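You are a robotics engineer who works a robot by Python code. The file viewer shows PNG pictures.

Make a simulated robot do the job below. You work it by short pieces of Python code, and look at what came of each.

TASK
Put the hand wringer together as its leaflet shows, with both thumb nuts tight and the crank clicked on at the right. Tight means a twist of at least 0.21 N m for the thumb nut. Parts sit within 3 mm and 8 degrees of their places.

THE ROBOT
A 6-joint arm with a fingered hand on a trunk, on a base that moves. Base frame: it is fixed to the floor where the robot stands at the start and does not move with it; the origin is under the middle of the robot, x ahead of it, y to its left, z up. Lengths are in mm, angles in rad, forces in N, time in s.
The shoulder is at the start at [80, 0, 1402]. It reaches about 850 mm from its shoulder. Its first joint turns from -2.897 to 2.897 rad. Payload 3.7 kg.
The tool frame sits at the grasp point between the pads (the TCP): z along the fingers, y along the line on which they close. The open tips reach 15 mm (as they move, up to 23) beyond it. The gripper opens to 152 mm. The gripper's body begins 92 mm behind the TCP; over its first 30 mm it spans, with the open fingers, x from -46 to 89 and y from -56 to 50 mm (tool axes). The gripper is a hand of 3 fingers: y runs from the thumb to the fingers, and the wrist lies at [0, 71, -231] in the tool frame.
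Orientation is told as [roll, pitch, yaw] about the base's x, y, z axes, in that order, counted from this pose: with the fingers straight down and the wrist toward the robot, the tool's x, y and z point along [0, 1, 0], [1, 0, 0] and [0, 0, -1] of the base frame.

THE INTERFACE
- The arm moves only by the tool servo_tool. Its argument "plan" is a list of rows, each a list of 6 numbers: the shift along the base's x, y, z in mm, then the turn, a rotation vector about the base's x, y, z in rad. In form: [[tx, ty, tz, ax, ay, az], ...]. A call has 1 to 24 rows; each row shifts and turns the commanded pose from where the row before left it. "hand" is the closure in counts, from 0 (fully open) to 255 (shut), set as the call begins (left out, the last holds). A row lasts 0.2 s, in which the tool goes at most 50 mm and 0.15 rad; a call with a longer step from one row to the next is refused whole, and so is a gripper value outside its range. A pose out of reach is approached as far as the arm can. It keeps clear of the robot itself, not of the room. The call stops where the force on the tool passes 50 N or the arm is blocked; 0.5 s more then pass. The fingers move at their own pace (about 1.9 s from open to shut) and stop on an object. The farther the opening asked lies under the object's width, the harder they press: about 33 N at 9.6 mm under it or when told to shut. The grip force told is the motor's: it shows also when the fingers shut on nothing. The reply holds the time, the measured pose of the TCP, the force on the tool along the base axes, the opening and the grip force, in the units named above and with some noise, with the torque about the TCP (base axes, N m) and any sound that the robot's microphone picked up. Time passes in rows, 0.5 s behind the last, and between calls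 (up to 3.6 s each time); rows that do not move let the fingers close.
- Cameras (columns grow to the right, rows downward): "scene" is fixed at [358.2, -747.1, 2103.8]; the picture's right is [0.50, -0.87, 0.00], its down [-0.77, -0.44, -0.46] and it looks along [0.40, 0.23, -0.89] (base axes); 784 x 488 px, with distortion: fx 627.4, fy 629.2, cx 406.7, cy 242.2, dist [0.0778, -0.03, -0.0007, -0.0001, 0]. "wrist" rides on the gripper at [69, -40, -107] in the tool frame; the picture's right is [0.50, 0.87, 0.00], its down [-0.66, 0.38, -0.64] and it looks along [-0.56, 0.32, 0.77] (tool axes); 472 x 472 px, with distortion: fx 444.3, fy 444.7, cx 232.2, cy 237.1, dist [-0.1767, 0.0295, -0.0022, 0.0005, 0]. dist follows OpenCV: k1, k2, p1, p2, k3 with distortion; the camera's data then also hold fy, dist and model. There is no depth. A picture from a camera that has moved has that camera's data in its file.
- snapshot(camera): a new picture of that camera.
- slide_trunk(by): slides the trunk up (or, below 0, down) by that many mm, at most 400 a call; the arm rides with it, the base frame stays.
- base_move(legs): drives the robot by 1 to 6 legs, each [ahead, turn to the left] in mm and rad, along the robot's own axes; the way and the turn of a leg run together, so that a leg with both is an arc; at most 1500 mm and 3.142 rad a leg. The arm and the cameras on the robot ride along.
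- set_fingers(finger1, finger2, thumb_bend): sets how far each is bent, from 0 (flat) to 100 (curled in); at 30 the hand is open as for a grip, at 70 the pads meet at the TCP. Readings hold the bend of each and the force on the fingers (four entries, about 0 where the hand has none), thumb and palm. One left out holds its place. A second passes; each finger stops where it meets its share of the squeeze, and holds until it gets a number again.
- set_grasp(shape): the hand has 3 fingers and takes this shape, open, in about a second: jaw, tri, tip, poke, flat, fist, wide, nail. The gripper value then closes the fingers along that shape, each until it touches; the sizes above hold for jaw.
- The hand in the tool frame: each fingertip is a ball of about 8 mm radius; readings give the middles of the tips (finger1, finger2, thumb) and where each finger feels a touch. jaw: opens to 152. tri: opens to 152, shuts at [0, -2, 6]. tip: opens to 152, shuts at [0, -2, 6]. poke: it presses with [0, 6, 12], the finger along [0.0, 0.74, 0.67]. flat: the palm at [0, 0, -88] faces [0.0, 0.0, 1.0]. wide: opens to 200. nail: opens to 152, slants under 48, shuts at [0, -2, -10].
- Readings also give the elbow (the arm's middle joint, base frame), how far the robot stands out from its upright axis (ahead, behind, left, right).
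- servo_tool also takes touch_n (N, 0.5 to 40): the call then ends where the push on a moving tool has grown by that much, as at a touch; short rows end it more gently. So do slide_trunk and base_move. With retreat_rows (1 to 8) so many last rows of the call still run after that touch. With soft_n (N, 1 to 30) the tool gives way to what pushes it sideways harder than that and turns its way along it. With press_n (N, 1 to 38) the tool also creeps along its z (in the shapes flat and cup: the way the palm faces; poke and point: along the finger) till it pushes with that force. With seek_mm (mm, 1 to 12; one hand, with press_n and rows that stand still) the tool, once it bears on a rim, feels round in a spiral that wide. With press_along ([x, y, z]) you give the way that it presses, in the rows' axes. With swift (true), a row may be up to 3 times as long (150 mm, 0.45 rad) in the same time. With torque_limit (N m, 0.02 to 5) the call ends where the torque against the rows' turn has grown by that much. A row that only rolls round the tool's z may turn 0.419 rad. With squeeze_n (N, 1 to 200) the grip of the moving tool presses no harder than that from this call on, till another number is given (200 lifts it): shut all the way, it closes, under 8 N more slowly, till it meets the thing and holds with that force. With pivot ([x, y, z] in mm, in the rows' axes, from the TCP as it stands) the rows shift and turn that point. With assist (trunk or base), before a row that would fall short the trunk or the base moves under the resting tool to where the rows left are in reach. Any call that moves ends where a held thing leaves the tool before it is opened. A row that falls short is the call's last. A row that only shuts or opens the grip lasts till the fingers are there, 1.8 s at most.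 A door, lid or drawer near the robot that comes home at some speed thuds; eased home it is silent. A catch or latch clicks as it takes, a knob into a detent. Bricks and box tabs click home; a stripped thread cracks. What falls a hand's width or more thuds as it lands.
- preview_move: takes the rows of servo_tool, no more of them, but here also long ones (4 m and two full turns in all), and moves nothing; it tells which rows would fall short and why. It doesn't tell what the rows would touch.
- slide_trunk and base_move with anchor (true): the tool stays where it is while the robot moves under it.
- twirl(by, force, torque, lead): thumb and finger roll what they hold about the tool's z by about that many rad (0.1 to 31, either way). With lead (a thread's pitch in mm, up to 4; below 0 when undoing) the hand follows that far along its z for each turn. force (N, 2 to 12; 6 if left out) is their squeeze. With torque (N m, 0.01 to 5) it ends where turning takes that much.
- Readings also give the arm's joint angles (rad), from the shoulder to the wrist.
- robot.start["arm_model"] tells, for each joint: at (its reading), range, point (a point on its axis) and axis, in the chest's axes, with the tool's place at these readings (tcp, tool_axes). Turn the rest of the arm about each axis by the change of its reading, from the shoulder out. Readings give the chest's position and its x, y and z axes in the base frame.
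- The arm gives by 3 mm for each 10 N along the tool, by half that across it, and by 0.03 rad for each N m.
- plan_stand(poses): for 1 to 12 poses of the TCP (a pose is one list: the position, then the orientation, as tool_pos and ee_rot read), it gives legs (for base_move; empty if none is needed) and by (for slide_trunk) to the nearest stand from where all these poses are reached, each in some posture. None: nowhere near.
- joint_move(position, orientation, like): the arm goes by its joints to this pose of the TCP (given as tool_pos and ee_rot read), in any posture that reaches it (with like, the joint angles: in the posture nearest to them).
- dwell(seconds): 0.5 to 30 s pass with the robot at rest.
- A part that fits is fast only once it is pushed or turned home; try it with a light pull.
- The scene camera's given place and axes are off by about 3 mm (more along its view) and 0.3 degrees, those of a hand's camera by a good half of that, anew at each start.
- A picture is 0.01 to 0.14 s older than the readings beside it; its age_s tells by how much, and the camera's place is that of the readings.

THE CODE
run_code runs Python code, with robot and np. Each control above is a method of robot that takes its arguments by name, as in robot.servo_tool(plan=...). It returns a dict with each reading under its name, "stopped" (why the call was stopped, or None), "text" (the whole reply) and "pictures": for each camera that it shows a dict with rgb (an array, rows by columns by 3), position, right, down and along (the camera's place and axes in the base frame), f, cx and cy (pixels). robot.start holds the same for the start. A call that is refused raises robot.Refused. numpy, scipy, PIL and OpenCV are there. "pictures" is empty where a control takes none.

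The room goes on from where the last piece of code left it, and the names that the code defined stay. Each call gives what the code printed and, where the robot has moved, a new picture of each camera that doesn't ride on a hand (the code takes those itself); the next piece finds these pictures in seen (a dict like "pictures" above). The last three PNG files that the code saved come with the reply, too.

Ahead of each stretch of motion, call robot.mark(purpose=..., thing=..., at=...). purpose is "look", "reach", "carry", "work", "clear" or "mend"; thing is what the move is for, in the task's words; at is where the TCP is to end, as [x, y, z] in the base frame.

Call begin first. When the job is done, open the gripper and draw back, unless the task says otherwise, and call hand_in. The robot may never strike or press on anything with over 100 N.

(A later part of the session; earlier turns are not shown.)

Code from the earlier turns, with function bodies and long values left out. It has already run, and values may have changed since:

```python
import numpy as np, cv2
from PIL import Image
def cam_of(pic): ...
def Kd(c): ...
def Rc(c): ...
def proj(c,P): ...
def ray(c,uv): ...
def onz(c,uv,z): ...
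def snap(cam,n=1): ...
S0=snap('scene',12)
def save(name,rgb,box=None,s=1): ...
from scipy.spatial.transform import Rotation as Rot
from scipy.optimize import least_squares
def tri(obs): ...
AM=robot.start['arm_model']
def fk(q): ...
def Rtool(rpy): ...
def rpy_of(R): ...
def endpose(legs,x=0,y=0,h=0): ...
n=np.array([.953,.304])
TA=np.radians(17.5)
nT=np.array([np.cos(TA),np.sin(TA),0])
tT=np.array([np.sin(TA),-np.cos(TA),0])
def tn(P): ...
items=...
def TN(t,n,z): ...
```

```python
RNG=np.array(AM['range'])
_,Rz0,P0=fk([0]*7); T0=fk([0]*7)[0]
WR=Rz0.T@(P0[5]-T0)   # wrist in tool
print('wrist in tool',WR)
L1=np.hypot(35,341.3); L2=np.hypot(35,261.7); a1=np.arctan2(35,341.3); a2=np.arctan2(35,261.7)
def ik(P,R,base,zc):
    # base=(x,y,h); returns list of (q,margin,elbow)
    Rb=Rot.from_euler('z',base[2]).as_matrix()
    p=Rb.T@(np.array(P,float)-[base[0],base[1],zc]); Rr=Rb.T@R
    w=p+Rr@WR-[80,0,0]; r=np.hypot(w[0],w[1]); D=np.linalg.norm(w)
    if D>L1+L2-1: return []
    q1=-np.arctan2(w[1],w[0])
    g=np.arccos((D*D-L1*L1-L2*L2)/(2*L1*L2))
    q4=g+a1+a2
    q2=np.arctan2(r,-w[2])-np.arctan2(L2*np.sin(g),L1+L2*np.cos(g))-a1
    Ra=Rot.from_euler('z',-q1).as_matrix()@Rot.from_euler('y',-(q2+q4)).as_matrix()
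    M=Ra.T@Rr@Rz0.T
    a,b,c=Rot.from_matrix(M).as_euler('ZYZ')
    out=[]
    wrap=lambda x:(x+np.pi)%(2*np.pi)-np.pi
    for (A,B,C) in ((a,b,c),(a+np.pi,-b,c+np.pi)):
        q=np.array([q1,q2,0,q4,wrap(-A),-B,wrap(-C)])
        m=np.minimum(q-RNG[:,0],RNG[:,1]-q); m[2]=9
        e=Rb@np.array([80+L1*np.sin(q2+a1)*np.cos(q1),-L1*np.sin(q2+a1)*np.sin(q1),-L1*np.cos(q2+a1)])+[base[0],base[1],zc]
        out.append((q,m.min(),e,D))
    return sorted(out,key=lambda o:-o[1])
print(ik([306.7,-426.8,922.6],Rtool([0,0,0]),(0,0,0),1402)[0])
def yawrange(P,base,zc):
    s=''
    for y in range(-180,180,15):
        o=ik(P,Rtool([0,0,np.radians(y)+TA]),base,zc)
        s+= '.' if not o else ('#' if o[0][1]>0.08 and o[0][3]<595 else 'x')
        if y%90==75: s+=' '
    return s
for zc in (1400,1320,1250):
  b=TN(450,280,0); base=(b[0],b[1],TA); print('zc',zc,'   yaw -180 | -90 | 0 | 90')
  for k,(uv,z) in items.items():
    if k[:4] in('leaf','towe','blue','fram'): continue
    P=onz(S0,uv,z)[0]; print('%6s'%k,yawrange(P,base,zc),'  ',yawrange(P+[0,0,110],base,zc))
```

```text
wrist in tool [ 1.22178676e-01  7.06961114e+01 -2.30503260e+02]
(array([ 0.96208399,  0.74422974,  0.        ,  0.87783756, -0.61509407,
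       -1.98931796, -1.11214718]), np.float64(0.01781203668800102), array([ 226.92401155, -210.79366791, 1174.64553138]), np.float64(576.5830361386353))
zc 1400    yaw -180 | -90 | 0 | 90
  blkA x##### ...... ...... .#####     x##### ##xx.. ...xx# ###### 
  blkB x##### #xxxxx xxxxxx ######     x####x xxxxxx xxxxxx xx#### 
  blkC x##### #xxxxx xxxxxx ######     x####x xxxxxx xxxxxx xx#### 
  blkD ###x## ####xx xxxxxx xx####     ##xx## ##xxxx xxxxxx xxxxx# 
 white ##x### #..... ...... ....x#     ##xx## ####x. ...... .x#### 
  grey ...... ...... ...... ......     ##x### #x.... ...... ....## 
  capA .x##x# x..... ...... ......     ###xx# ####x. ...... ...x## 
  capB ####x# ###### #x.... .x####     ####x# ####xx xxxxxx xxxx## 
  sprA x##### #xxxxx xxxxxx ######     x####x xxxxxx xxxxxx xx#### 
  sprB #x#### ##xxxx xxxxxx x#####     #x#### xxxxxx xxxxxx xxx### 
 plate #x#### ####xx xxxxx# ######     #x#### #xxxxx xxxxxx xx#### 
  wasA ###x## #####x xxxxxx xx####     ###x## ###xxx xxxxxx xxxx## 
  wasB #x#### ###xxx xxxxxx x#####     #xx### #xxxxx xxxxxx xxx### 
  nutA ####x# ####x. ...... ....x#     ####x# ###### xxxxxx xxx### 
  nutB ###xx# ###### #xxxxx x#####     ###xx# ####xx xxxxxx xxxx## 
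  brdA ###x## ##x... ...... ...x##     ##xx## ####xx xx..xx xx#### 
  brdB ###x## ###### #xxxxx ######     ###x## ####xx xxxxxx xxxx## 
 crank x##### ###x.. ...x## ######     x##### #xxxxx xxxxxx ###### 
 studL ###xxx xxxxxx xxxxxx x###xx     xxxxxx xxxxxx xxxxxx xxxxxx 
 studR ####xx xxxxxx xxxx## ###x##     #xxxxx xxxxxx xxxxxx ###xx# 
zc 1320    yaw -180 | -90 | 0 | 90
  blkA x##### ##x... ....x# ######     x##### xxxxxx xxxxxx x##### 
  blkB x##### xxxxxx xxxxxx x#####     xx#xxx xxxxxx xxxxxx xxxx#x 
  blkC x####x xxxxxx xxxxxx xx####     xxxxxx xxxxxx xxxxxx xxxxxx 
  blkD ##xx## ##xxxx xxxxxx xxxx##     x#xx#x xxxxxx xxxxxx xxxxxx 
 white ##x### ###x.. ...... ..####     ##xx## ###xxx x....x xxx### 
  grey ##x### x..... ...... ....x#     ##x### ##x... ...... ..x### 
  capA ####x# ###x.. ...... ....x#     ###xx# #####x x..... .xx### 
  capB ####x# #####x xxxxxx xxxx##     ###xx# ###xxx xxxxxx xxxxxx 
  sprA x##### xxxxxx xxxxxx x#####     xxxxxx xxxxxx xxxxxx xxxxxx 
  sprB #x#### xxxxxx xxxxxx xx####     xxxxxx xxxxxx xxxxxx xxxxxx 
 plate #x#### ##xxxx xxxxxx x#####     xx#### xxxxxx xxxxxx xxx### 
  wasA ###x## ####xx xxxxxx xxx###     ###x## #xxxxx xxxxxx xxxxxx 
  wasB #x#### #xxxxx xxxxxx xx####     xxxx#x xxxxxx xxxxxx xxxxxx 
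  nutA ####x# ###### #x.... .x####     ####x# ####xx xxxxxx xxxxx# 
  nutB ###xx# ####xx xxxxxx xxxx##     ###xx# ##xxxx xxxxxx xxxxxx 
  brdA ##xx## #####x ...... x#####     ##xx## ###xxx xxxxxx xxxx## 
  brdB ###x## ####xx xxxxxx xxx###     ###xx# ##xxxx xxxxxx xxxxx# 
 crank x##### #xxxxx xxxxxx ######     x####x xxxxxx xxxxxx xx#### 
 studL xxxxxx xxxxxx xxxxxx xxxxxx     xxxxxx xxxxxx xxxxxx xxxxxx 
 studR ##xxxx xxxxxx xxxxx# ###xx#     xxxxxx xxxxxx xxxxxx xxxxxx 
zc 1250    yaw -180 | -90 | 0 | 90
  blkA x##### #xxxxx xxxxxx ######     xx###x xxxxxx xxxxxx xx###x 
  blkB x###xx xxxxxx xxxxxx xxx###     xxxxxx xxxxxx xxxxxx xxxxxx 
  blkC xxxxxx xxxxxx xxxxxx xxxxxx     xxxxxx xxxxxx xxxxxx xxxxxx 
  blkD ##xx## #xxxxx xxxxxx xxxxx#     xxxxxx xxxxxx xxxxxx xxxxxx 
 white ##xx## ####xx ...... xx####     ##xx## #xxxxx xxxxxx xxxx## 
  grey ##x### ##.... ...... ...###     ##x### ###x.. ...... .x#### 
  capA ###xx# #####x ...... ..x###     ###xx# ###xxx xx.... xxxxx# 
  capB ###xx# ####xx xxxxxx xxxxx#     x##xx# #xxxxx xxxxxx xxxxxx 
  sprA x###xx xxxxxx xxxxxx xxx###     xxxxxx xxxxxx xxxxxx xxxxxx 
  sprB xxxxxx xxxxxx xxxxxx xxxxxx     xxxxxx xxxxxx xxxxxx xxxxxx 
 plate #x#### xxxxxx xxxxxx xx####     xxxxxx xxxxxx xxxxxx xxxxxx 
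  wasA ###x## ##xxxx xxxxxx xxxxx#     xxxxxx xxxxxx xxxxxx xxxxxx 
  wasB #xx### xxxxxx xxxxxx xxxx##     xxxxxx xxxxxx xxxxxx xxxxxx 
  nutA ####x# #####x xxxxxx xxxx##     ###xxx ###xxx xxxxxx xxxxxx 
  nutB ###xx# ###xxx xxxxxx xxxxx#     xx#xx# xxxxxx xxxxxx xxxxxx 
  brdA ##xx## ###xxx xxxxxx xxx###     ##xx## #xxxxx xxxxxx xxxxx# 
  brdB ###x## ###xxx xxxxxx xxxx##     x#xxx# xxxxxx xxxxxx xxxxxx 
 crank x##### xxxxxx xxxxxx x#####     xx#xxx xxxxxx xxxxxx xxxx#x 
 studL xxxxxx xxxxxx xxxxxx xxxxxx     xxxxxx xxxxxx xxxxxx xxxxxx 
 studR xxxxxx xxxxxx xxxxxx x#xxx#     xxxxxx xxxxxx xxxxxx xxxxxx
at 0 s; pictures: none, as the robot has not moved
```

```python
def yawrange2(P,base,zcs=(1300,1340,1380,1420,1450,1478)):
    s=''
    for y in range(-180,180,15):
        ok=False
        for zc in zcs:
            o=ik(P,Rtool([0,0,np.radians(y)+TA]),base,zc)
            if o and o[0][1]>0.06 and o[0][3]<595: ok=True
        s+='#' if ok else '.'
        if y%90==75: s+=' '
    return s
it2={k:onz(S0,uv,z)[0] for k,(uv,z) in items.items() if k[:4] not in('leaf','towe','blue','fram','stud')}
it2['postL']=TN(570,660,980); it2['postR']=TN(785,685,980); it2['mid']=TN(678,672,940)
for (t,d) in ((450,280),(450,220),(350,240),(300,280)):
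  b=TN(t,d,0); base=(b[0],b[1],TA); print('stand',t,d)
  for k,P in it2.items():
    print('%6s'%k,yawrange2(P,base),'  ',yawrange2(P+[0,0,70],base))
```

```text
stand 450 280
  blkA .##### ##.... .....# ######     .##### ###... ....## ###### 
  blkB .##### ####.. ...### ######     .##### #..... ...... ###### 
  blkC .##### ###... ....## ######     .##### #..... ...... ###### 
  blkD ###### ###### ...... ######     ###.## ####.. ...... ..#### 
 white ##.### ####.. ...... ..####     ##.### ####.. ...... .##### 
  grey ##.### #..... ...... ....##     ##.### ##.... ...... ...### 
  capA ####.# ####.. ...... ....##     ####.# ###### ...... ...### 
  capB ####.# ###### ##.... .#####     ####.# ###### ##.... .##### 
  sprA .##### ####.. ...### ######     .##### #..... ...... ###### 
  sprB #.#### ####.. .....# ######     #.#### ##.... ...... .##### 
 plate #.#### #####. ...### ######     #.#### #####. ...### ###### 
  wasA ###.## ###### ###### ######     ###.## ###### ...... .##### 
  wasB ###### ###### ###### ######     #.#### ###... ...... ###### 
  nutA ####.# ###### ...... ...###     ####.# ###### #..... ..#### 
  nutB ###### ###### ##.... ######     ###### ###### ##.... ###### 
  brdA ###### #####. ...... .#####     ###.## ###### ...... .##### 
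  brdB ###.## ###### ...... .#####     ###.## ###### #..... .##### 
 crank .##### ####.. ...### ######     .##### ####.. ...### ###### 
 postL #####. ...... .....# ####..     ###... ...... ...... .###.. 
 postR #####. ...... ..#### ###.##     ###... ...... ....## ###.## 
   mid #####. ...... ...### ####.#     ####.. ...... .....# ###..# 
stand 450 220
  blkA .####. ...... ...... ..####     .##### #..... ...... ###### 
  blkB .##### ####.. ...### ######     .##### ##.... .....# ###### 
  blkC .##### ####.. ....## ######     .##### #..... ...... ###### 
  blkD ##.### ###### ###### ######     ##.### ####.. ...... .##### 
 white ##.### #..... ...... ....##     ##.### ##.... ...... ...### 
  grey ...... ...... ...... ......     ##.##. ...... ...... ...... 
  capA ###.## ##.... ...... ......     ###.## ###... ...... ....## 
  capB ###### ###### #..... .#####     ###.## ###### ...... ..#### 
  sprA .##### ###### ###### ######     .##### ##.... .....# ###### 
  sprB #.#### #####. ....## ######     #.#### ##.... ...... ###### 
 plate #.#### ####.. .....# ######     #.#### ####.. ....## ###### 
  wasA ###### ###### #....# ######     ###### ###### #....# ###### 
  wasB #.#### ###### ###### ######     #.#### ####.. ...... ###### 
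  nutA ####.# #####. ...... ...###     ####.# ###### ...... ..#### 
  nutB ###.## ###### #..... ######     ###.## ###### #..... ###### 
  brdA ##.### ###... ...... ...###     ##.### ####.. ...... .##### 
  brdB ###.## ###### ...... ######     ###.## ###### ...... .##### 
 crank .##### ###... ....## ######     .##### ##.... .....# ###### 
 postL #####. ...... .....# #####.     ####.. ...... ...... ####.. 
 postR #####. ...... ..#### ###.##     #####. ...... ...### ###.## 
   mid ###### ...... ...### ####.#     #####. ...... ....## ####.# 
stand 350 240
  blkA #####. ...... ...... #####.     ###### #..... .....# #####. 
  blkB ###### ####.. .##### #####.     ###### #..... ....## #####. 
  blkC ###### ##.... ..#### #####.     ###### ...... ....## #####. 
  blkD #.#### #####. .....# ######     #.#### ##.... ...... .##### 
 white ###### ####.. ...... ######     ###### ###... ...... .##### 
  grey #.#### ...... ...... ...###     #.#### ##.... ...... ..#### 
  capA ###.## #####. ...... ..####     ###.## ###### ...... .##### 
  capB ###.## ###### #..... ######     ###.## ###### ...... .##### 
  sprA ###### ###### ###### #####.     ###### #..... ....## #####. 
  sprB ###### ###... ...### #####.     ###### #..... .....# #####. 
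 plate .##### ####.. ...### ######     .##### ####.. ...### ###### 
  wasA ##.### ###### ###### ######     ##.### ####.. ...... ###### 
  wasB .##### ###### ###### ######     .##### ##.... .....# ###### 
  nutA ###.## ###### #..... ######     ###.## ###### #..... ###### 
  nutB ###### ###### ###### ######     ###### #####. ...... .##### 
  brdA ##.### #####. ...... ######     ##.### ####.. ...... ###### 
  brdB ##.### ###### #...## ######     ##.### ###### ...... ###### 
 crank ###### #..... ....## #####.     ###### ##.... ...### #####. 
 postL #####. ...... ....## ####.#     ###... ...... .....# ####.# 
 postR ####.. ...... ..#### ###.##     ####.. ...... ..#### ###.## 
   mid ###### ...... .##### ###.##     #####. ...... ...### ###.## 
stand 300 280
  blkA ###### ...... ....## #####.     ###### #..... ....## #####. 
  blkB ###### ###### ###### ####.#     ###### ...... ....## ####.# 
  blkC ###### #..... ..#### ####.#     #####. ...... ....## ####.# 
  blkD ###### ###... .....# ######     #.#### ##.... ...... ###### 
 white #.#### ####.. .....# ######     #.#### ####.. .....# ###### 
  grey #.#### ###... ...... ######     #.#### ###... ...... ###### 
  capA ###.## ###### ...... ######     ###.## ###### ...... ###### 
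  capB ###.## ###### ###### ######     ###.## #####. ...... ..#### 
  sprA ###### ###... ###### ####.#     ###### ...... ...### ####.# 
  sprB ###### ##.... ..#### ######     ###### ...... ....## ###### 
 plate ###### #####. .##### ######     ###### ###... ...### #####. 
  wasA #.#### ###### ###### ######     #.#### ###... ...... ###### 
  wasB ###### #####. .##### #####.     ###### #..... ....## #####. 
  nutA ###.## ###### ###### ######     ###.## ###### ...... .##### 
  nutB ##.### ###### ###### ######     ##.### ####.. ...... .##### 
  brdA ###### #####. .....# ######     #.#### ###### ....## ###### 
  brdB ##.### ###### ###### ######     ##.### ####.. ...... .##### 
 crank ###### ##.... ...### #####.     ###### ##.... ..#### #####. 
 postL ####.. ...... ...### ###.##     ###... ...... .....# ###.## 
 postR ###... ...... ...### ##.###     ###... ...... ...### ##.### 
   mid #####. ...... .##### ###.##     ####.. ...... ..#### ##..##
at 0 s; pictures: none, as the robot has not moved
```

```python
ps=[robot.snapshot(camera='wrist') for i in range(6)]
for p in ps: print(p['pictures']['wrist']['position'],p['pictures']['wrist']['along'])
print(ps[0]['text'], ps[0]['taken'] if not hasattr(ps[0]['taken'],'shape') else '')
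from scipy.spatial.transform import Slerp
ST=dict(P=np.array(robot.start['tool_pos'],float),R=Rtool(robot.start['ee_rot']),last=robot.start)
def brief(r):
    ks=['clock','tool_pos','ee_rot','ft_force','ft_torque','finger_gap','gripper_force','bend','finger forces','fingertips','joint angles']
    print('stopped:',r['stopped'],'|',' '.join('%s=%s'%(k,r[k]) for k in ks if k in r))
    known=set(ks+['stopped','text','pictures','shape','elbow','trunk travel left (down, up)','robot x, y, heading','stands out','chest position','chest axes'])
    for k in r:
        if k not in known: print('   ',k,':',r[k])
    print('    chest',r.get('chest position'),'elbow',r.get('elbow'),'base',r.get('robot x, y, heading'))
def sync(r):
    ST['P']=np.array(r['tool_pos'],float); ST['R']=Rtool(r['ee_rot']); ST['last']=r
def rows_for(wps,step=40,astep=0.12,smooth=True,P=None,R=None):
    P=ST['P'] if P is None else P; R=ST['R'] if R is None else R
    Ps=[P];Rs=[R]
    for w in wps:
        Ps.append(np.array(w[0],float)); Rs.append(Rs[-1] if len(w)<2 or w[1] is None else w[1])
    cost=[max(np.linalg.norm(Ps[i+1]-Ps[i])/step,np.linalg.norm(Rot.from_matrix(Rs[i+1]@Rs[i].T).as_rotvec())/astep,1e-6) for i in range(len(Ps)-1)]
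    s=np.r_[0,np.cumsum(cost)]; N=max(1,int(np.ceil(s[-1]-1e-6)))
    if smooth and N>=3:
        w=np.ones(N+1); w[0]=w[-1]=0.5; u=np.r_[0,np.cumsum(w)]/w.sum()*s[-1]
    else: u=np.linspace(0,s[-1],N+1)
    u=np.clip(u,0,s[-1]); sl=Slerp(s,Rot.from_matrix(Rs)); Pu=np.array([np.interp(u,s,np.array(Ps)[:,k]) for k in range(3)]).T; Ru=sl(u)
    rows=[[*(Pu[i+1]-Pu[i]),*(Ru[i+1]*Ru[i].inv()).as_rotvec()] for i in range(len(u)-1)]
    return [[round(float(x),5) for x in r] for r in rows],Pu,Ru
def curbase():
    l=ST['last']; ax=np.array(l['chest axes']); c=l['chest position']
    return (c[0],c[1],np.arctan2(ax[0][1],ax[0][0])),c[2]
def check(wps,zc=None,base=None,**kw):
    rows,Pu,Ru=rows_for(wps,**kw); b,z=curbase(); z=zc or z; b=base or b
    out=[]
    for P,R in zip(Pu,Ru):
        o=ik(P,R.as_matrix(),b,z)
        out.append('OUT' if not o else '%.2f/%d/q7 %.1f'%(o[0][1],o[0][3],o[0][0][6]))
    print(len(rows),'rows:',out); return rows
def go(wps,step=40,astep=0.12,smooth=True,extra=0,quiet=False,**kw):
    rows,Pu,Ru=rows_for(wps,step,astep,smooth); rows+=[[0]*6]*extra
    i=0
    while i<len(rows):
        r=robot.servo_tool(plan=rows[i:i+24],**kw); i+=24
        if r['stopped']: break
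    ST['last']=r
    if r['stopped'] or any(k in kw for k in('press_n','soft_n')): sync(r)
    else: ST['P']=Pu[-1]; ST['R']=Ru[-1].as_matrix()
    if not quiet or r['stopped']:
        brief(r); print('    meas-cmd',(np.array(r['tool_pos'])-Pu[-1]).round(1),Rot.from_matrix(Rtool(r['ee_rot'])@Ru[-1].as_matrix().T).as_rotvec().round(3))
    return r
CAMP=np.array([69,-40,-107.]); CAMA=np.array([-.56,.32,.77])
# look pose in the robot frame of the later stand
yaw=np.radians(32); R1=Rot.from_rotvec(np.radians(14)*np.array([-np.sin(np.radians(28)),-np.cos(np.radians(28)),0])).as_matrix()@Rtool([0,0,yaw])
P1=np.array([400,-500,1075.])
print('cam',P1+R1@CAMP,R1@CAMA)
rows=check([(P1,R1)],zc=1478)
print(robot.preview_move(plan=rows)['text'])
st=TN(340,275,0)
def legs_for(x):
    return [[0,x[0]],[x[1],0],[x[2],TA-x[0]]]
sol=least_squares(lambda x:np.r_[np.array(endpose(legs_for([x[0],x[1],170]))[:2])-st[:2]],[-.7,300]); print(st,legs_for([*sol.x,170]))
```

```text
[ 269.1 -358.7 1029.6] [ 0.3236 -0.5567 -0.765 ]
[ 269.1 -358.7 1029.6] [ 0.3236 -0.5567 -0.765 ]
[ 269.1 -358.7 1029.6] [ 0.3236 -0.5567 -0.765 ]
[ 269.1 -358.7 1029.6] [ 0.3236 -0.5567 -0.765 ]
[ 269.1 -358.7 1029.6] [ 0.3236 -0.5567 -0.765 ]
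[ 269.1 -358.7 1029.6] [ 0.3236 -0.5567 -0.765 ]
taken 
cam [ 308.74976031 -451.64109758 1159.52697979] [ 0.71568959 -0.3837915  -0.59109432]
7 rows: ['OUT', 'OUT', '0.31/597/q7 -1.1', '0.29/589/q7 -1.2', '0.30/582/q7 -1.3', '0.32/576/q7 -1.4', '0.35/573/q7 -1.5', '0.37/571/q7 -1.5']
every row is in reach
fingertips at the last pose, as now bent (base frame): [[400.0, -416.0, 1059.0], [474.0, -539.0, 1090.0], [332.0, -545.0, 1059.0]]
[ 364.51213329 -241.56966839    0.        ] [[0, np.float64(-0.7770971519474307)], [np.float64(290.5823438014567), 0], [170, np.float64(1.0825297710464383)]]
at 0 s; pictures: scene
```

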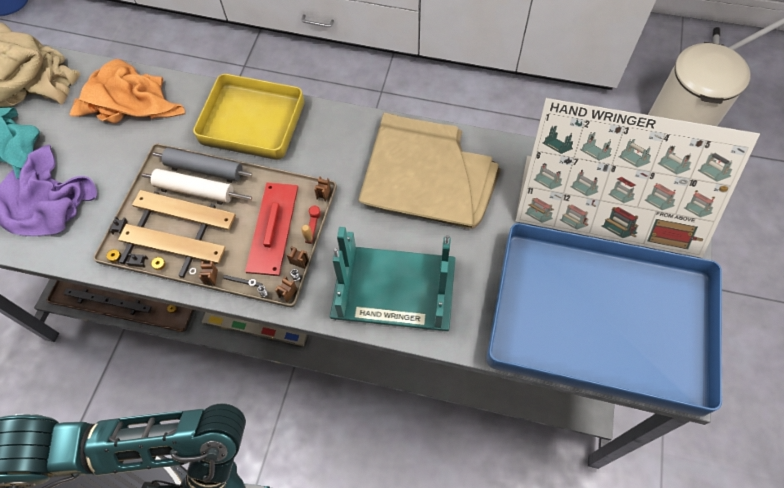

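```python
robot.mark(purpose='reach',thing='hand wringer',at=[400,-500,1075])
r=robot.slide_trunk(by=70); brief(r); sync(r); ST['R']=Rtool([0,0,0])
r=go([(P1,R1)],hand=60)
Rb=Rot.from_euler('z',TA).as_matrix()
robot.mark(purpose='reach',thing='hand wringer',at=list((st+Rb@P1).round()))
r=robot.base_move(legs=[[0,-0.777],[290,0],[170,1.0825]]); brief(r); sync(r); print(r['text'])
W1=snap('wrist',6); save('a.png',W1['rgb'],None,2.6)
```

```text
stopped: None | clock=1.4 tool_pos=[306.7, -425.5, 992.1] ee_rot=[0.0, 0.0, 0.0] ft_force=[-0.1, 0.4, -1.0] ft_torque=[-0.03, 0.02, -0.02] finger_gap=151.8 gripper_force=0.0 bend=[30.0, 30.0, 30.0] finger forces=[0.1, 0.0, 0.0, 0.0, 0.0, 0.0] fingertips=[[72.9, 42.0, 5.9], [-72.8, 42.6, 5.7], [-0.2, -84.0, 5.6]] joint angles=[0.96, 0.744, 0.0, 0.874, -0.613, -1.988, -1.108]
    chest [-0.0, -0.3, 1473.3] elbow [225.0, -211.3, 1245.4] base [-1.2, 0.2, 0.004]
stopped: None | clock=3.3 tool_pos=[400.2, -501.1, 1075.3] ee_rot=[-0.212, -0.119, 0.571] ft_force=[0.1, 0.4, -0.4] ft_torque=[-0.04, 0.04, -0.01] finger_gap=115.1 gripper_force=0.0 bend=[39.0, 39.0, 41.0] finger forces=[0.0, 0.1, 0.0, 0.0, 0.0, 0.0] fingertips=[[57.4, 32.5, 5.8], [-58.1, 32.5, 6.1], [-0.5, -66.6, 6.2]] joint angles=[0.922, 0.88, 0.0, 0.922, -0.597, -1.642, -1.497]
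    joints allow a turn about the tool's z of : [0.524, -1.396]
    chest [0.3, -0.5, 1473.2] elbow [251.6, -226.6, 1281.3] base [-1.2, 0.2, 0.004]
    meas-cmd [ 0.2 -1.1  0.3] [-0.001  0.002 -0.   ]
stopped: None | clock=10.5 tool_pos=[903.5, -601.5, 1075.6] ee_rot=[-0.214, -0.118, 0.878] ft_force=[0.2, 0.1, -0.6] ft_torque=[-0.02, -0.01, -0.01] finger_gap=115.2 gripper_force=0.1 bend=[39.0, 39.0, 41.0] finger forces=[0.1, 0.1, 0.1, 0.0, 0.0, 0.0] fingertips=[[57.4, 32.5, 5.8], [-58.1, 32.5, 6.1], [-0.5, -66.6, 6.2]] joint angles=[0.922, 0.876, 0.0, 0.93, -0.597, -1.648, -1.497]
    chest [371.1, -245.4, 1472.8] elbow [678.8, -384.1, 1281.7] base [368.6, -244.6, 0.305]
clock: 10.5
tool_pos: [903.5, -601.5, 1075.6]
ee_rot: [-0.214, -0.118, 0.878]
ft_force: [0.2, 0.1, -0.6]
ft_torque: [-0.02, -0.01, -0.01]
finger_gap: 115.2
gripper_force: 0.1
shape: jaw
bend: [39.0, 39.0, 41.0]
finger forces: [0.1, 0.1, 0.1, 0.0, 0.0, 0.0]
fingertips: [[57.4, 32.5, 5.8], [-58.1, 32.5, 6.1], [-0.5, -66.6, 6.2]]
joint angles: [0.922, 0.876, 0.0, 0.93, -0.597, -1.648, -1.497]
elbow: [678.8, -384.1, 1281.7]
trunk travel left (down, up): [-833.0, 7.0]
robot x, y, heading: [368.6, -244.6, 0.305]
stands out: [476.0, 268.0, 304.0, 549.0]
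chest position: [371.1, -245.4, 1472.8]
chest axes: [[0.953, 0.3028, -0.0004], [-0.3028, 0.953, -0.0001], [0.0004, 0.0002, 1.0]]
at 11 s; pictures: scene, a.png
```

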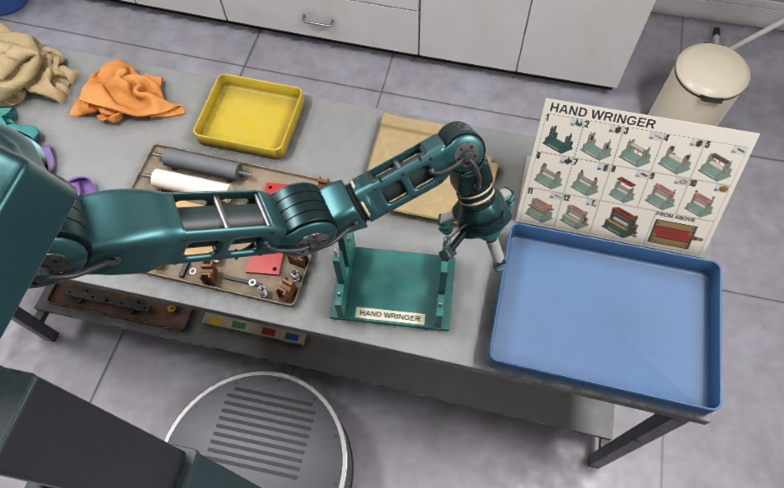

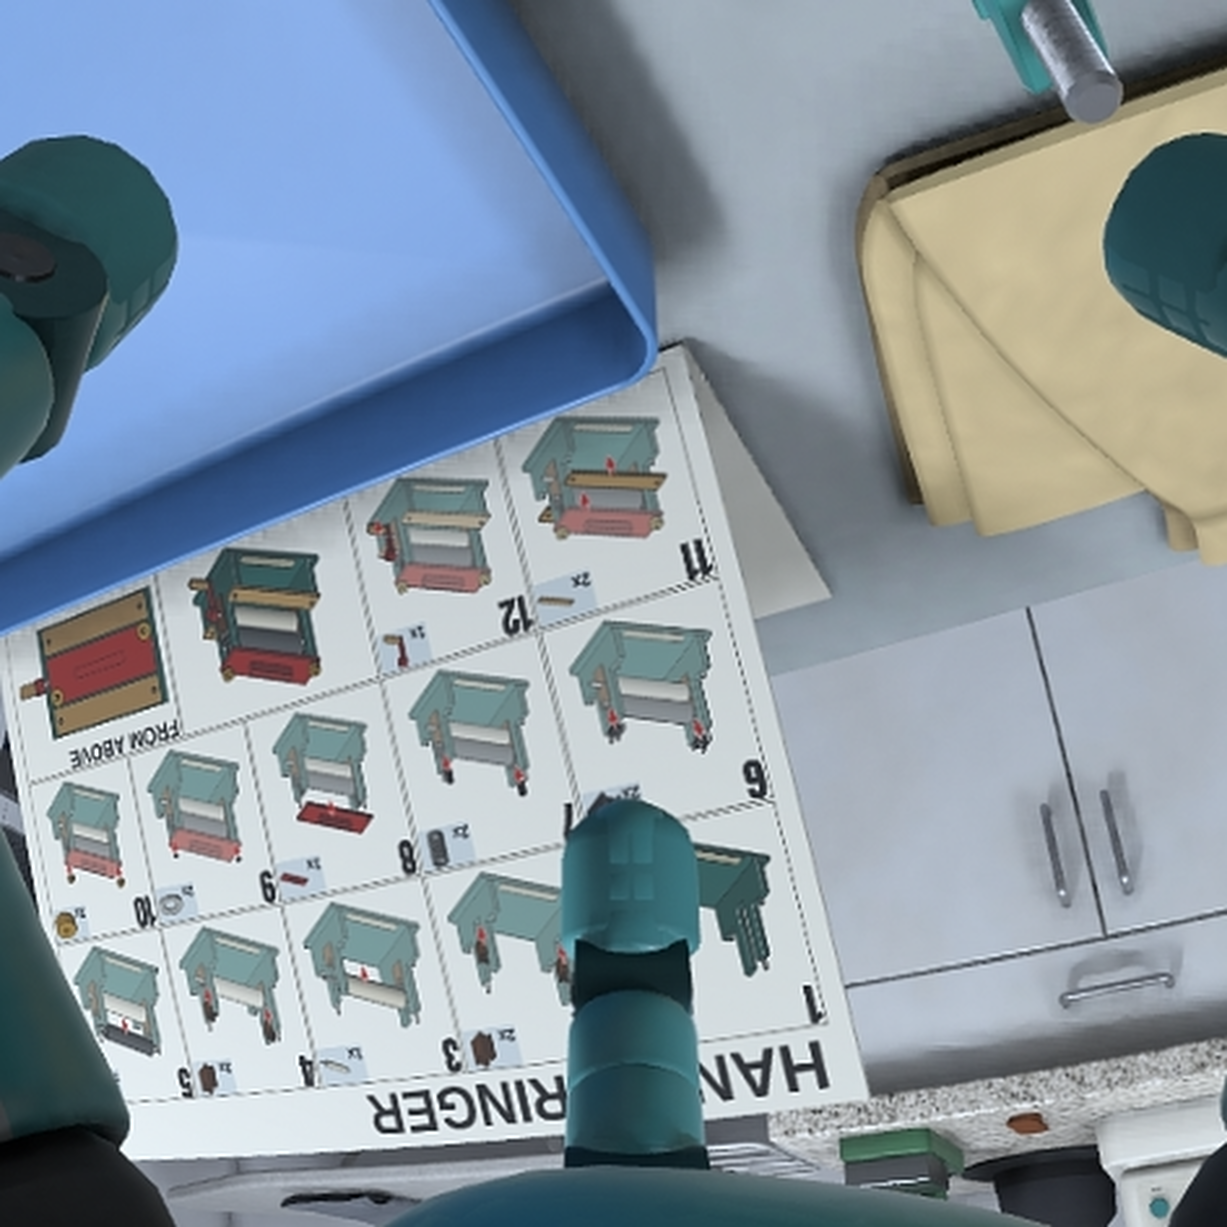

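```python
W1=snap('wrist',10)
im=W1['rgb'][::-1,::-1].copy()
save('a.png',im,(135,25,472,345),4)
save('b.png',im,(190,190,472,330),5)
print('stud top',tri([(S0,[315+1058/8-.5,215+172/8-.5]),(W1,[1092/2.6-.5,93/2.6-.5])]))
print('leaflet top left',tri([(S0,[505+207/5-.5,90+40/5-.5]),(W1,[869/2.6-.5,1096/2.6-.5])]))
print('leaflet back foot',tri([(S0,[505+110/5-.5,90+330/5-.5]),(W1,[832/2.6-.5,596/2.6-.5])]))
print('towel corner',tri([(S0,[479,225]),(W1,[875/2.6-.5,175/2.6-.5])]))
```

```text
stud top (array([ 899.66443235, -527.80123261, 1003.84942963]), [[-0.1, 0.0], [-0.2, 0.4]])
leaflet top left (array([1262.99370776, -565.68628382, 1061.85671763]), [[0.3, 0.2], [0.8, 0.1]])
leaflet back foot (array([1301.89988307, -553.59303623,  796.01289059]), [[0.4, 0.3], [0.9, 0.1]])
towel corner (array([1142.22704   , -513.97119384,  656.655399  ]), [[-0.8, -0.7], [-2.1, -0.2]])
at 11 s; pictures: a.png, b.png
```

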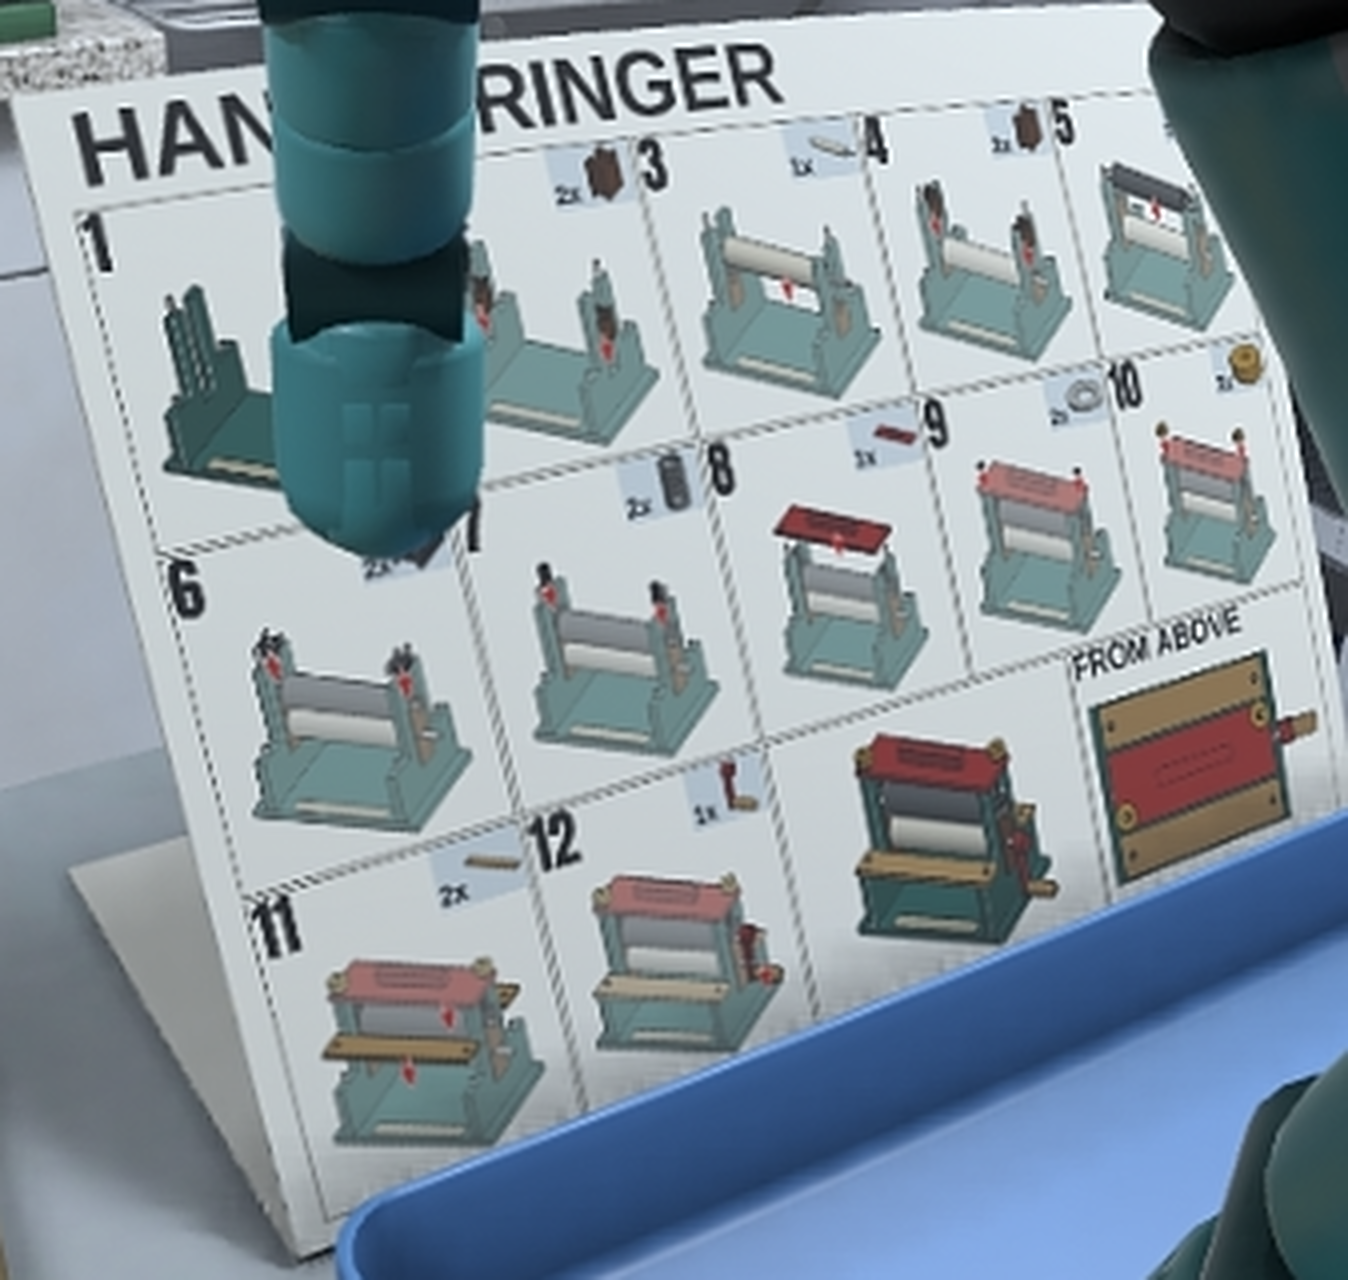

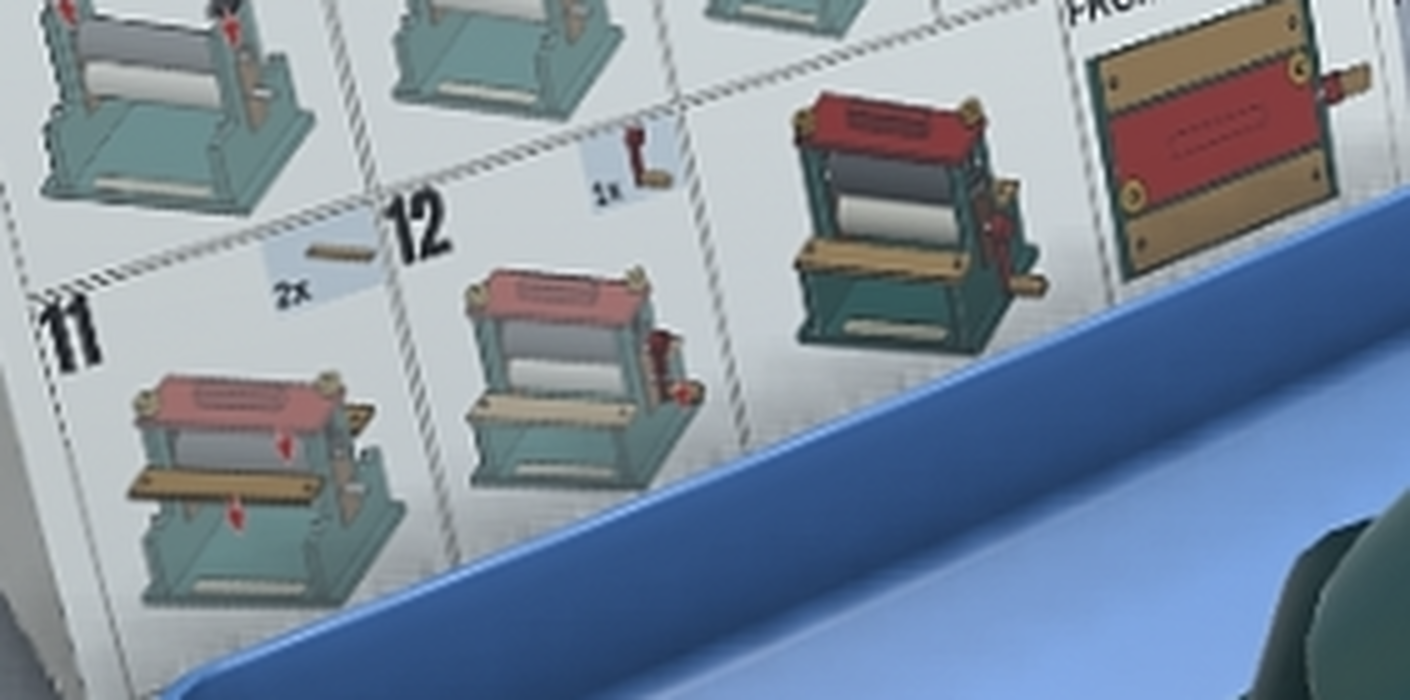

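```python
def Ry(deg,tilt=0,tdir=0):
    # hand down, yaw in table degrees; tilt the fingers by 'tilt' deg toward table azimuth tdir
    a=np.radians(tdir)+TA
    return Rot.from_rotvec(np.radians(tilt)*np.array([np.sin(a),-np.cos(a),0])).as_matrix()@Rtool([0,0,np.radians(deg)+TA])
def draw(pic,pts,s=2,box=None,name='a.png',col=(255,0,0),lines=None):
    rgb=pic['rgb']; x0,y0=(box[0],box[1]) if box else (0,0)
    if box: rgb=rgb[box[1]:box[3],box[0]:box[2]]
    im=cv2.resize(rgb,None,fx=s,fy=s,interpolation=cv2.INTER_CUBIC)
    f=lambda P:((proj(pic,P)-[x0,y0]+.5)*s-.5)
    if pts is not None and len(pts):
        for u in f(pts): cv2.circle(im,(int(round(u[0])),int(round(u[1]))),3,col,-1)
    for L in (lines or []):
        cv2.polylines(im,[np.round(f(L)*16).astype(np.int32)],False,col,1,cv2.LINE_AA,4)
    if name: Image.fromarray(im).save(name)
    return im
VIEWS={'S0':S0,'W1':W1}
def look(name,n=6):
    p=snap('wrist',n); l=ST['last']; p['tcp']=np.array(l['tool_pos']); p['Rt']=Rtool(l['ee_rot']); p['cmdP']=ST['P'].copy(); p['cmdR']=ST['R'].copy(); p['tips']=np.array(l['fingertips']); VIEWS[name]=p; return p
W1=look('W1')
wp=[(TN(815,590,1085),Ry(112,4,-60))]
check(wp)
fr=[TN(t,n,z) for t,n,z in[(552,555,800),(813,584,800),(795,758,800),(565,628,1004),(775,700,1004)]]
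def fakecam(P,R):
    c=cam_of(W1); M=R@W1['Rt'].T; c=dict(c); c['position']=P+M@(W1['position']-W1['tcp'])
    for k in('right','down','along'): c[k]=M@W1[k]
    return c
print(proj(fakecam(*wp[0]),fr).round())
wp2=[(TN(700,580,1075),Ry(112,6,-40))]; print(proj(fakecam(*wp2[0]),fr).round()); check(wp+wp2)
wp3=[(TN(560,570,1060),Ry(108,6,-30))]; print(proj(fakecam(*wp3[0]),[it2[k] for k in('blkA','blkB','blkC','blkD','white')]).round()); check(wp+wp2+wp3)
```

```text
13 rows: ['0.36/570/q7 -1.5', '0.37/565/q7 -1.6', '0.40/555/q7 -1.7', '0.43/545/q7 -1.8', '0.47/535/q7 -2.0', '0.50/525/q7 -2.1', '0.53/516/q7 -2.2', '0.56/506/q7 -2.3', '0.53/498/q7 -2.5', '0.39/490/q7 -2.6', '0.26/482/q7 -2.7', '0.13/475/q7 -2.9', '-0.00/468/q7 -3.0', '-0.07/465/q7 -3.1']
[[426. 205.]
 [262.  10.]
 [131. 137.]
 [400. 388.]
 [138. 261.]]
[[ 383.  128.]
 [ 175. -107.]
 [  49.   49.]
 [ 319.  321.]
 [ -28.  131.]]
16 rows: ['0.36/570/q7 -1.5', '0.37/565/q7 -1.6', '0.40/555/q7 -1.7', '0.43/545/q7 -1.8', '0.47/535/q7 -2.0', '0.50/525/q7 -2.1', '0.53/516/q7 -2.2', '0.56/507/q7 -2.3', '0.53/498/q7 -2.5', '0.40/490/q7 -2.6', '0.27/482/q7 -2.7', '0.13/475/q7 -2.9', '0.00/468/q7 -3.0', '-0.05/449/q7 -3.1', '-0.03/416/q7 -3.0', '0.01/384/q7 -3.0', '0.03/369/q7 -3.0']
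[[125. 272.]
 [262. 185.]
 [336. 137.]
 [430. 266.]
 [328. 375.]]
20 rows: ['0.36/570/q7 -1.5', '0.37/565/q7 -1.6', '0.40/555/q7 -1.7', '0.43/545/q7 -1.8', '0.46/536/q7 -1.9', '0.50/526/q7 -2.1', '0.53/517/q7 -2.2', '0.55/508/q7 -2.3', '0.55/499/q7 -2.5', '0.42/491/q7 -2.6', '0.29/484/q7 -2.7', '0.16/476/q7 -2.8', '0.03/470/q7 -3.0', '-0.06/458/q7 -3.1', '-0.03/425/q7 -3.0', '-0.00/393/q7 -3.0', '0.04/364/q7 -3.0', '0.10/338/q7 -2.9', '0.18/315/q7 -2.8', '0.17/295/q7 -2.7', '0.14/286/q7 -2.7']
at 11 s; pictures: none, as the robot has not moved
```

```python
wp=[(TN(775,565,1085),Ry(97,0,0))]; print(proj(fakecam(*wp[0]),fr).round())
wp2=[(TN(660,575,1075),Ry(100,0,0))]; print(proj(fakecam(*wp2[0]),fr).round())
wp3=[(TN(540,585,1060),Ry(104,0,0))]; print(proj(fakecam(*wp3[0]),[it2[k] for k in('blkA','blkB','blkC','blkD','white')]).round()); 
rows=check(wp+wp2+wp3)
print(robot.preview_move(plan=rows)['text'])
robot.mark(purpose='reach',thing='bearing block',at=list(wp3[0][0].round()))
r=go(wp); look('W2'); save('a.png',VIEWS['W2']['rgb'],None,2.5)
r=go(wp2); look('W3'); save('b.png',VIEWS['W3']['rgb'],None,2.5)
```

```text
[[415. 141.]
 [183.  -5.]
 [103. 153.]
 [413. 337.]
 [100. 270.]]
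[[ 342.   71.]
 [  69. -108.]
 [  -6.   78.]
 [ 301.  275.]
 [ -95.  160.]]
[[112. 278.]
 [244. 167.]
 [314. 106.]
 [425. 232.]
 [334. 362.]]
17 rows: ['0.36/570/q7 -1.5', '0.36/563/q7 -1.6', '0.37/549/q7 -1.7', '0.38/535/q7 -1.9', '0.39/521/q7 -2.0', '0.41/507/q7 -2.1', '0.42/494/q7 -2.3', '0.43/481/q7 -2.4', '0.44/468/q7 -2.5', '0.33/455/q7 -2.7', '0.21/443/q7 -2.8', '0.16/421/q7 -2.8', '0.18/393/q7 -2.8', '0.21/368/q7 -2.8', '0.25/345/q7 -2.8', '0.26/326/q7 -2.7', '0.23/310/q7 -2.6', '0.21/303/q7 -2.6']
every row is in reach
fingertips at the last pose, as now bent (base frame): [[653.0, -342.0, 1054.0], [752.0, -281.0, 1054.0], [754.0, -396.0, 1054.0]]
stopped: None | clock=13.1 tool_pos=[770.5, -569.5, 1085.0] ee_rot=[0.002, 0.005, 2.001] ft_force=[0.2, 0.2, -0.6] ft_torque=[0.0, -0.02, -0.02] finger_gap=115.2 gripper_force=0.0 bend=[39.0, 39.0, 41.0] finger forces=[0.0, 0.0, 0.0, 0.1, 0.1, 0.0] fingertips=[[57.4, 32.5, 5.8], [-58.1, 32.5, 6.1], [-0.5, -66.6, 6.2]] joint angles=[1.07, 0.454, 0.0, 1.784, -0.243, -1.571, -2.848]
    joints allow a turn about the tool's z of : [1.047, -0.175]
    chest [369.9, -246.3, 1472.1] elbow [576.3, -348.5, 1180.8] base [368.6, -244.6, 0.305]
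    meas-cmd [-1.4 -0.3  0. ] [-0.005 -0.     0.003]
stopped: None | clock=14.3 tool_pos=[745.8, -456.0, 1076.6] ee_rot=[0.001, 0.003, 2.051] ft_force=[-0.6, 0.1, 0.3] ft_torque=[0.0, 0.01, 0.02] finger_gap=115.2 gripper_force=0.1 bend=[39.0, 39.0, 41.0] finger forces=[0.0, 0.0, 0.0, 0.1, 0.0, 0.0] fingertips=[[57.4, 32.5, 5.8], [-58.1, 32.5, 6.1], [-0.5, -66.6, 6.2]] joint angles=[0.878, 0.213, 0.0, 2.143, -0.33, -1.716, -2.779]
    joints allow a turn about the tool's z of : [0.698, -0.175]
    chest [369.9, -246.0, 1472.1] elbow [538.4, -282.3, 1148.5] base [368.6, -244.6, 0.305]
    meas-cmd [-1.1  0.5  1.6] [-0.003 -0.     0.   ]
at 14 s; pictures: scene, a.png, b.png
```

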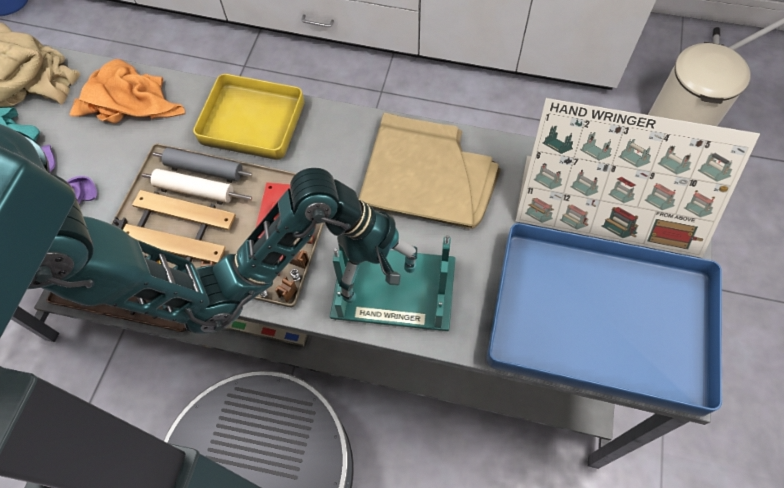

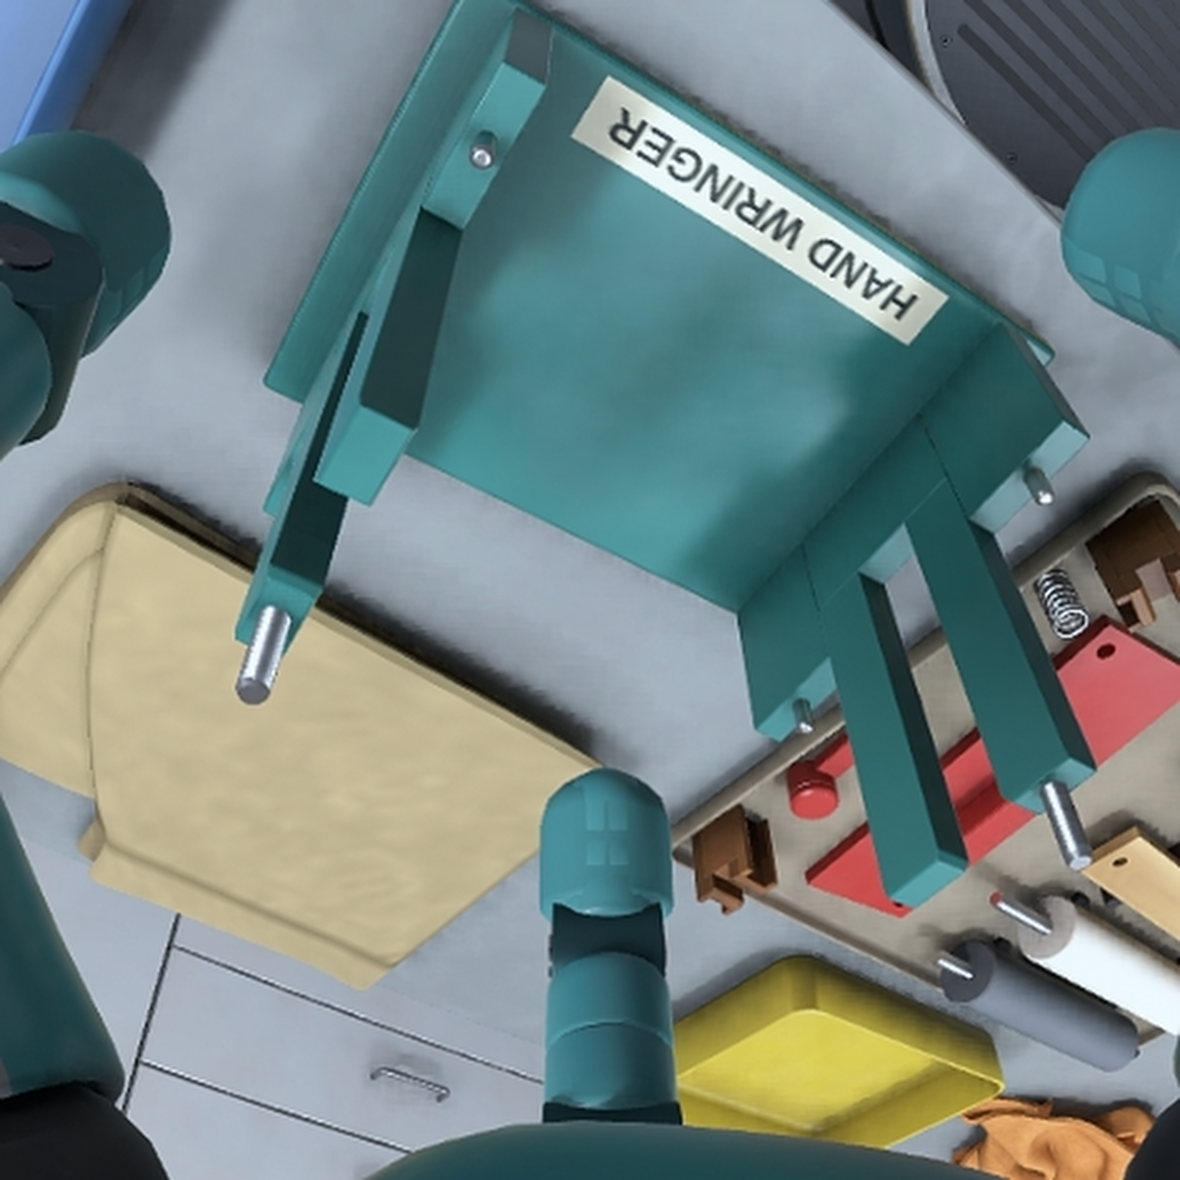

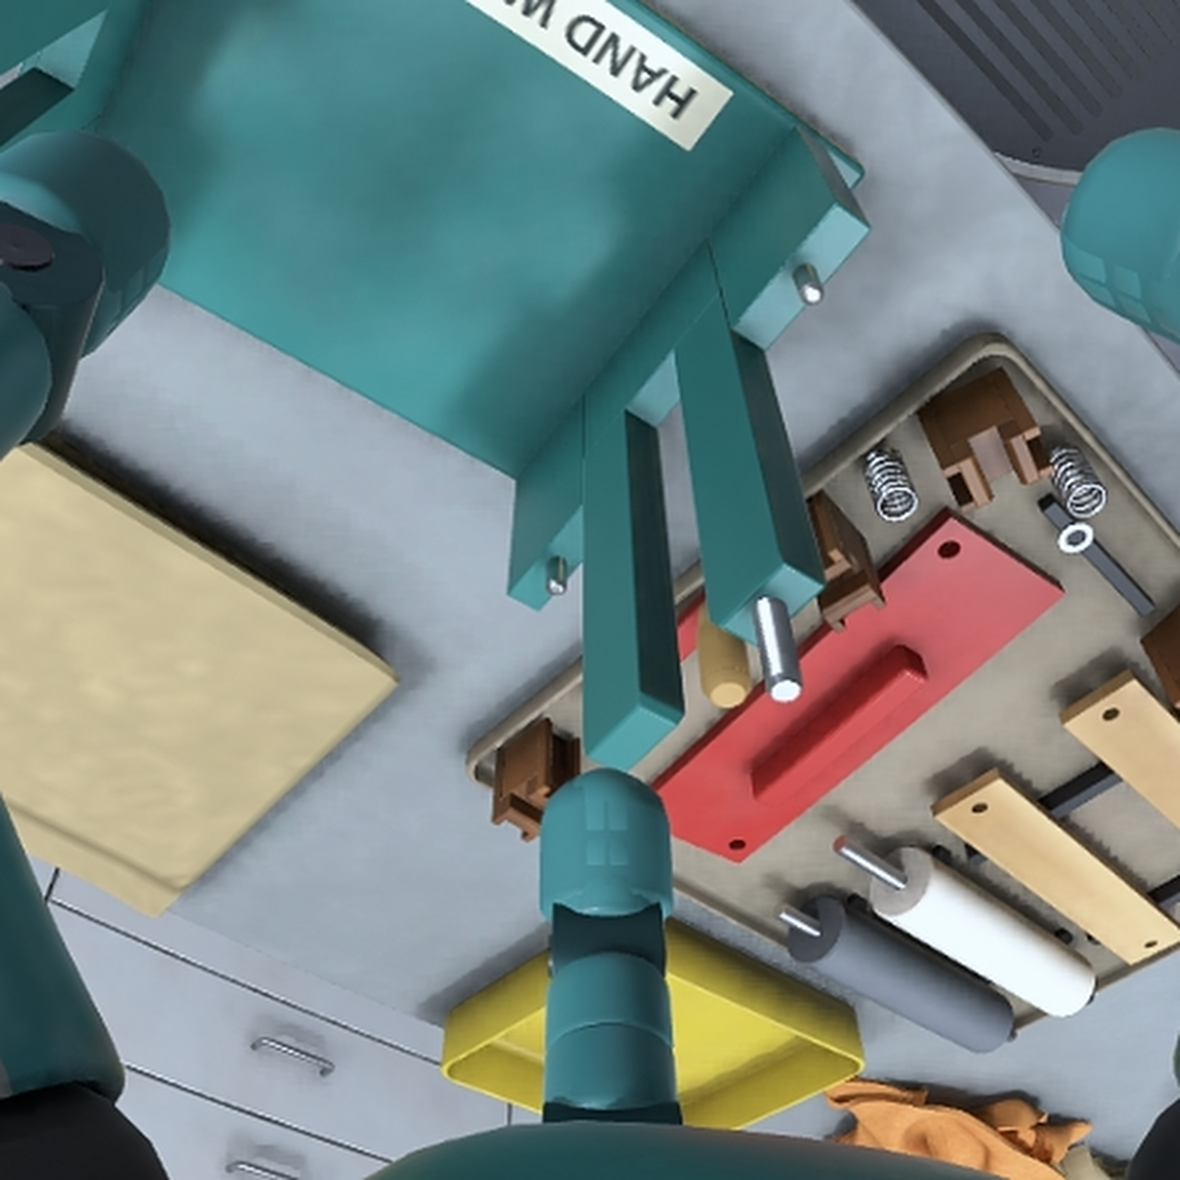

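```python
wp3=[(TN(505,575,1050),Ry(104,0,0))]
robot.mark(purpose='reach',thing='bearing block',at=list(wp3[0][0].round()))
r=go(wp3); look('W4'); save('a.png',VIEWS['W4']['rgb'],None,2.5)
save('b.png',VIEWS['W4']['rgb'],(170,90,400,260),6)
```

```text
stopped: None | clock=15.9 tool_pos=[697.4, -308.9, 1051.1] ee_rot=[0.002, 0.001, 2.119] ft_force=[0.1, -0.8, 0.0] ft_torque=[0.05, 0.02, 0.02] finger_gap=115.2 gripper_force=0.0 bend=[39.0, 39.0, 41.0] finger forces=[0.1, 0.0, 0.0, 0.0, 0.0, 0.0] fingertips=[[57.4, 32.5, 5.8], [-58.1, 32.5, 6.1], [-0.5, -66.6, 6.2]] joint angles=[0.429, -0.098, 0.0, 2.421, -0.546, -1.806, -2.513]
    joints allow a turn about the tool's z of : [0.349, -0.524]
    chest [370.2, -246.2, 1472.1] elbow [446.8, -224.3, 1128.6] base [368.6, -244.6, 0.305]
    meas-cmd [-2.8 -0.2  1.1] [-0.002  0.001 -0.002]
at 16 s; pictures: scene, a.png, b.png
```

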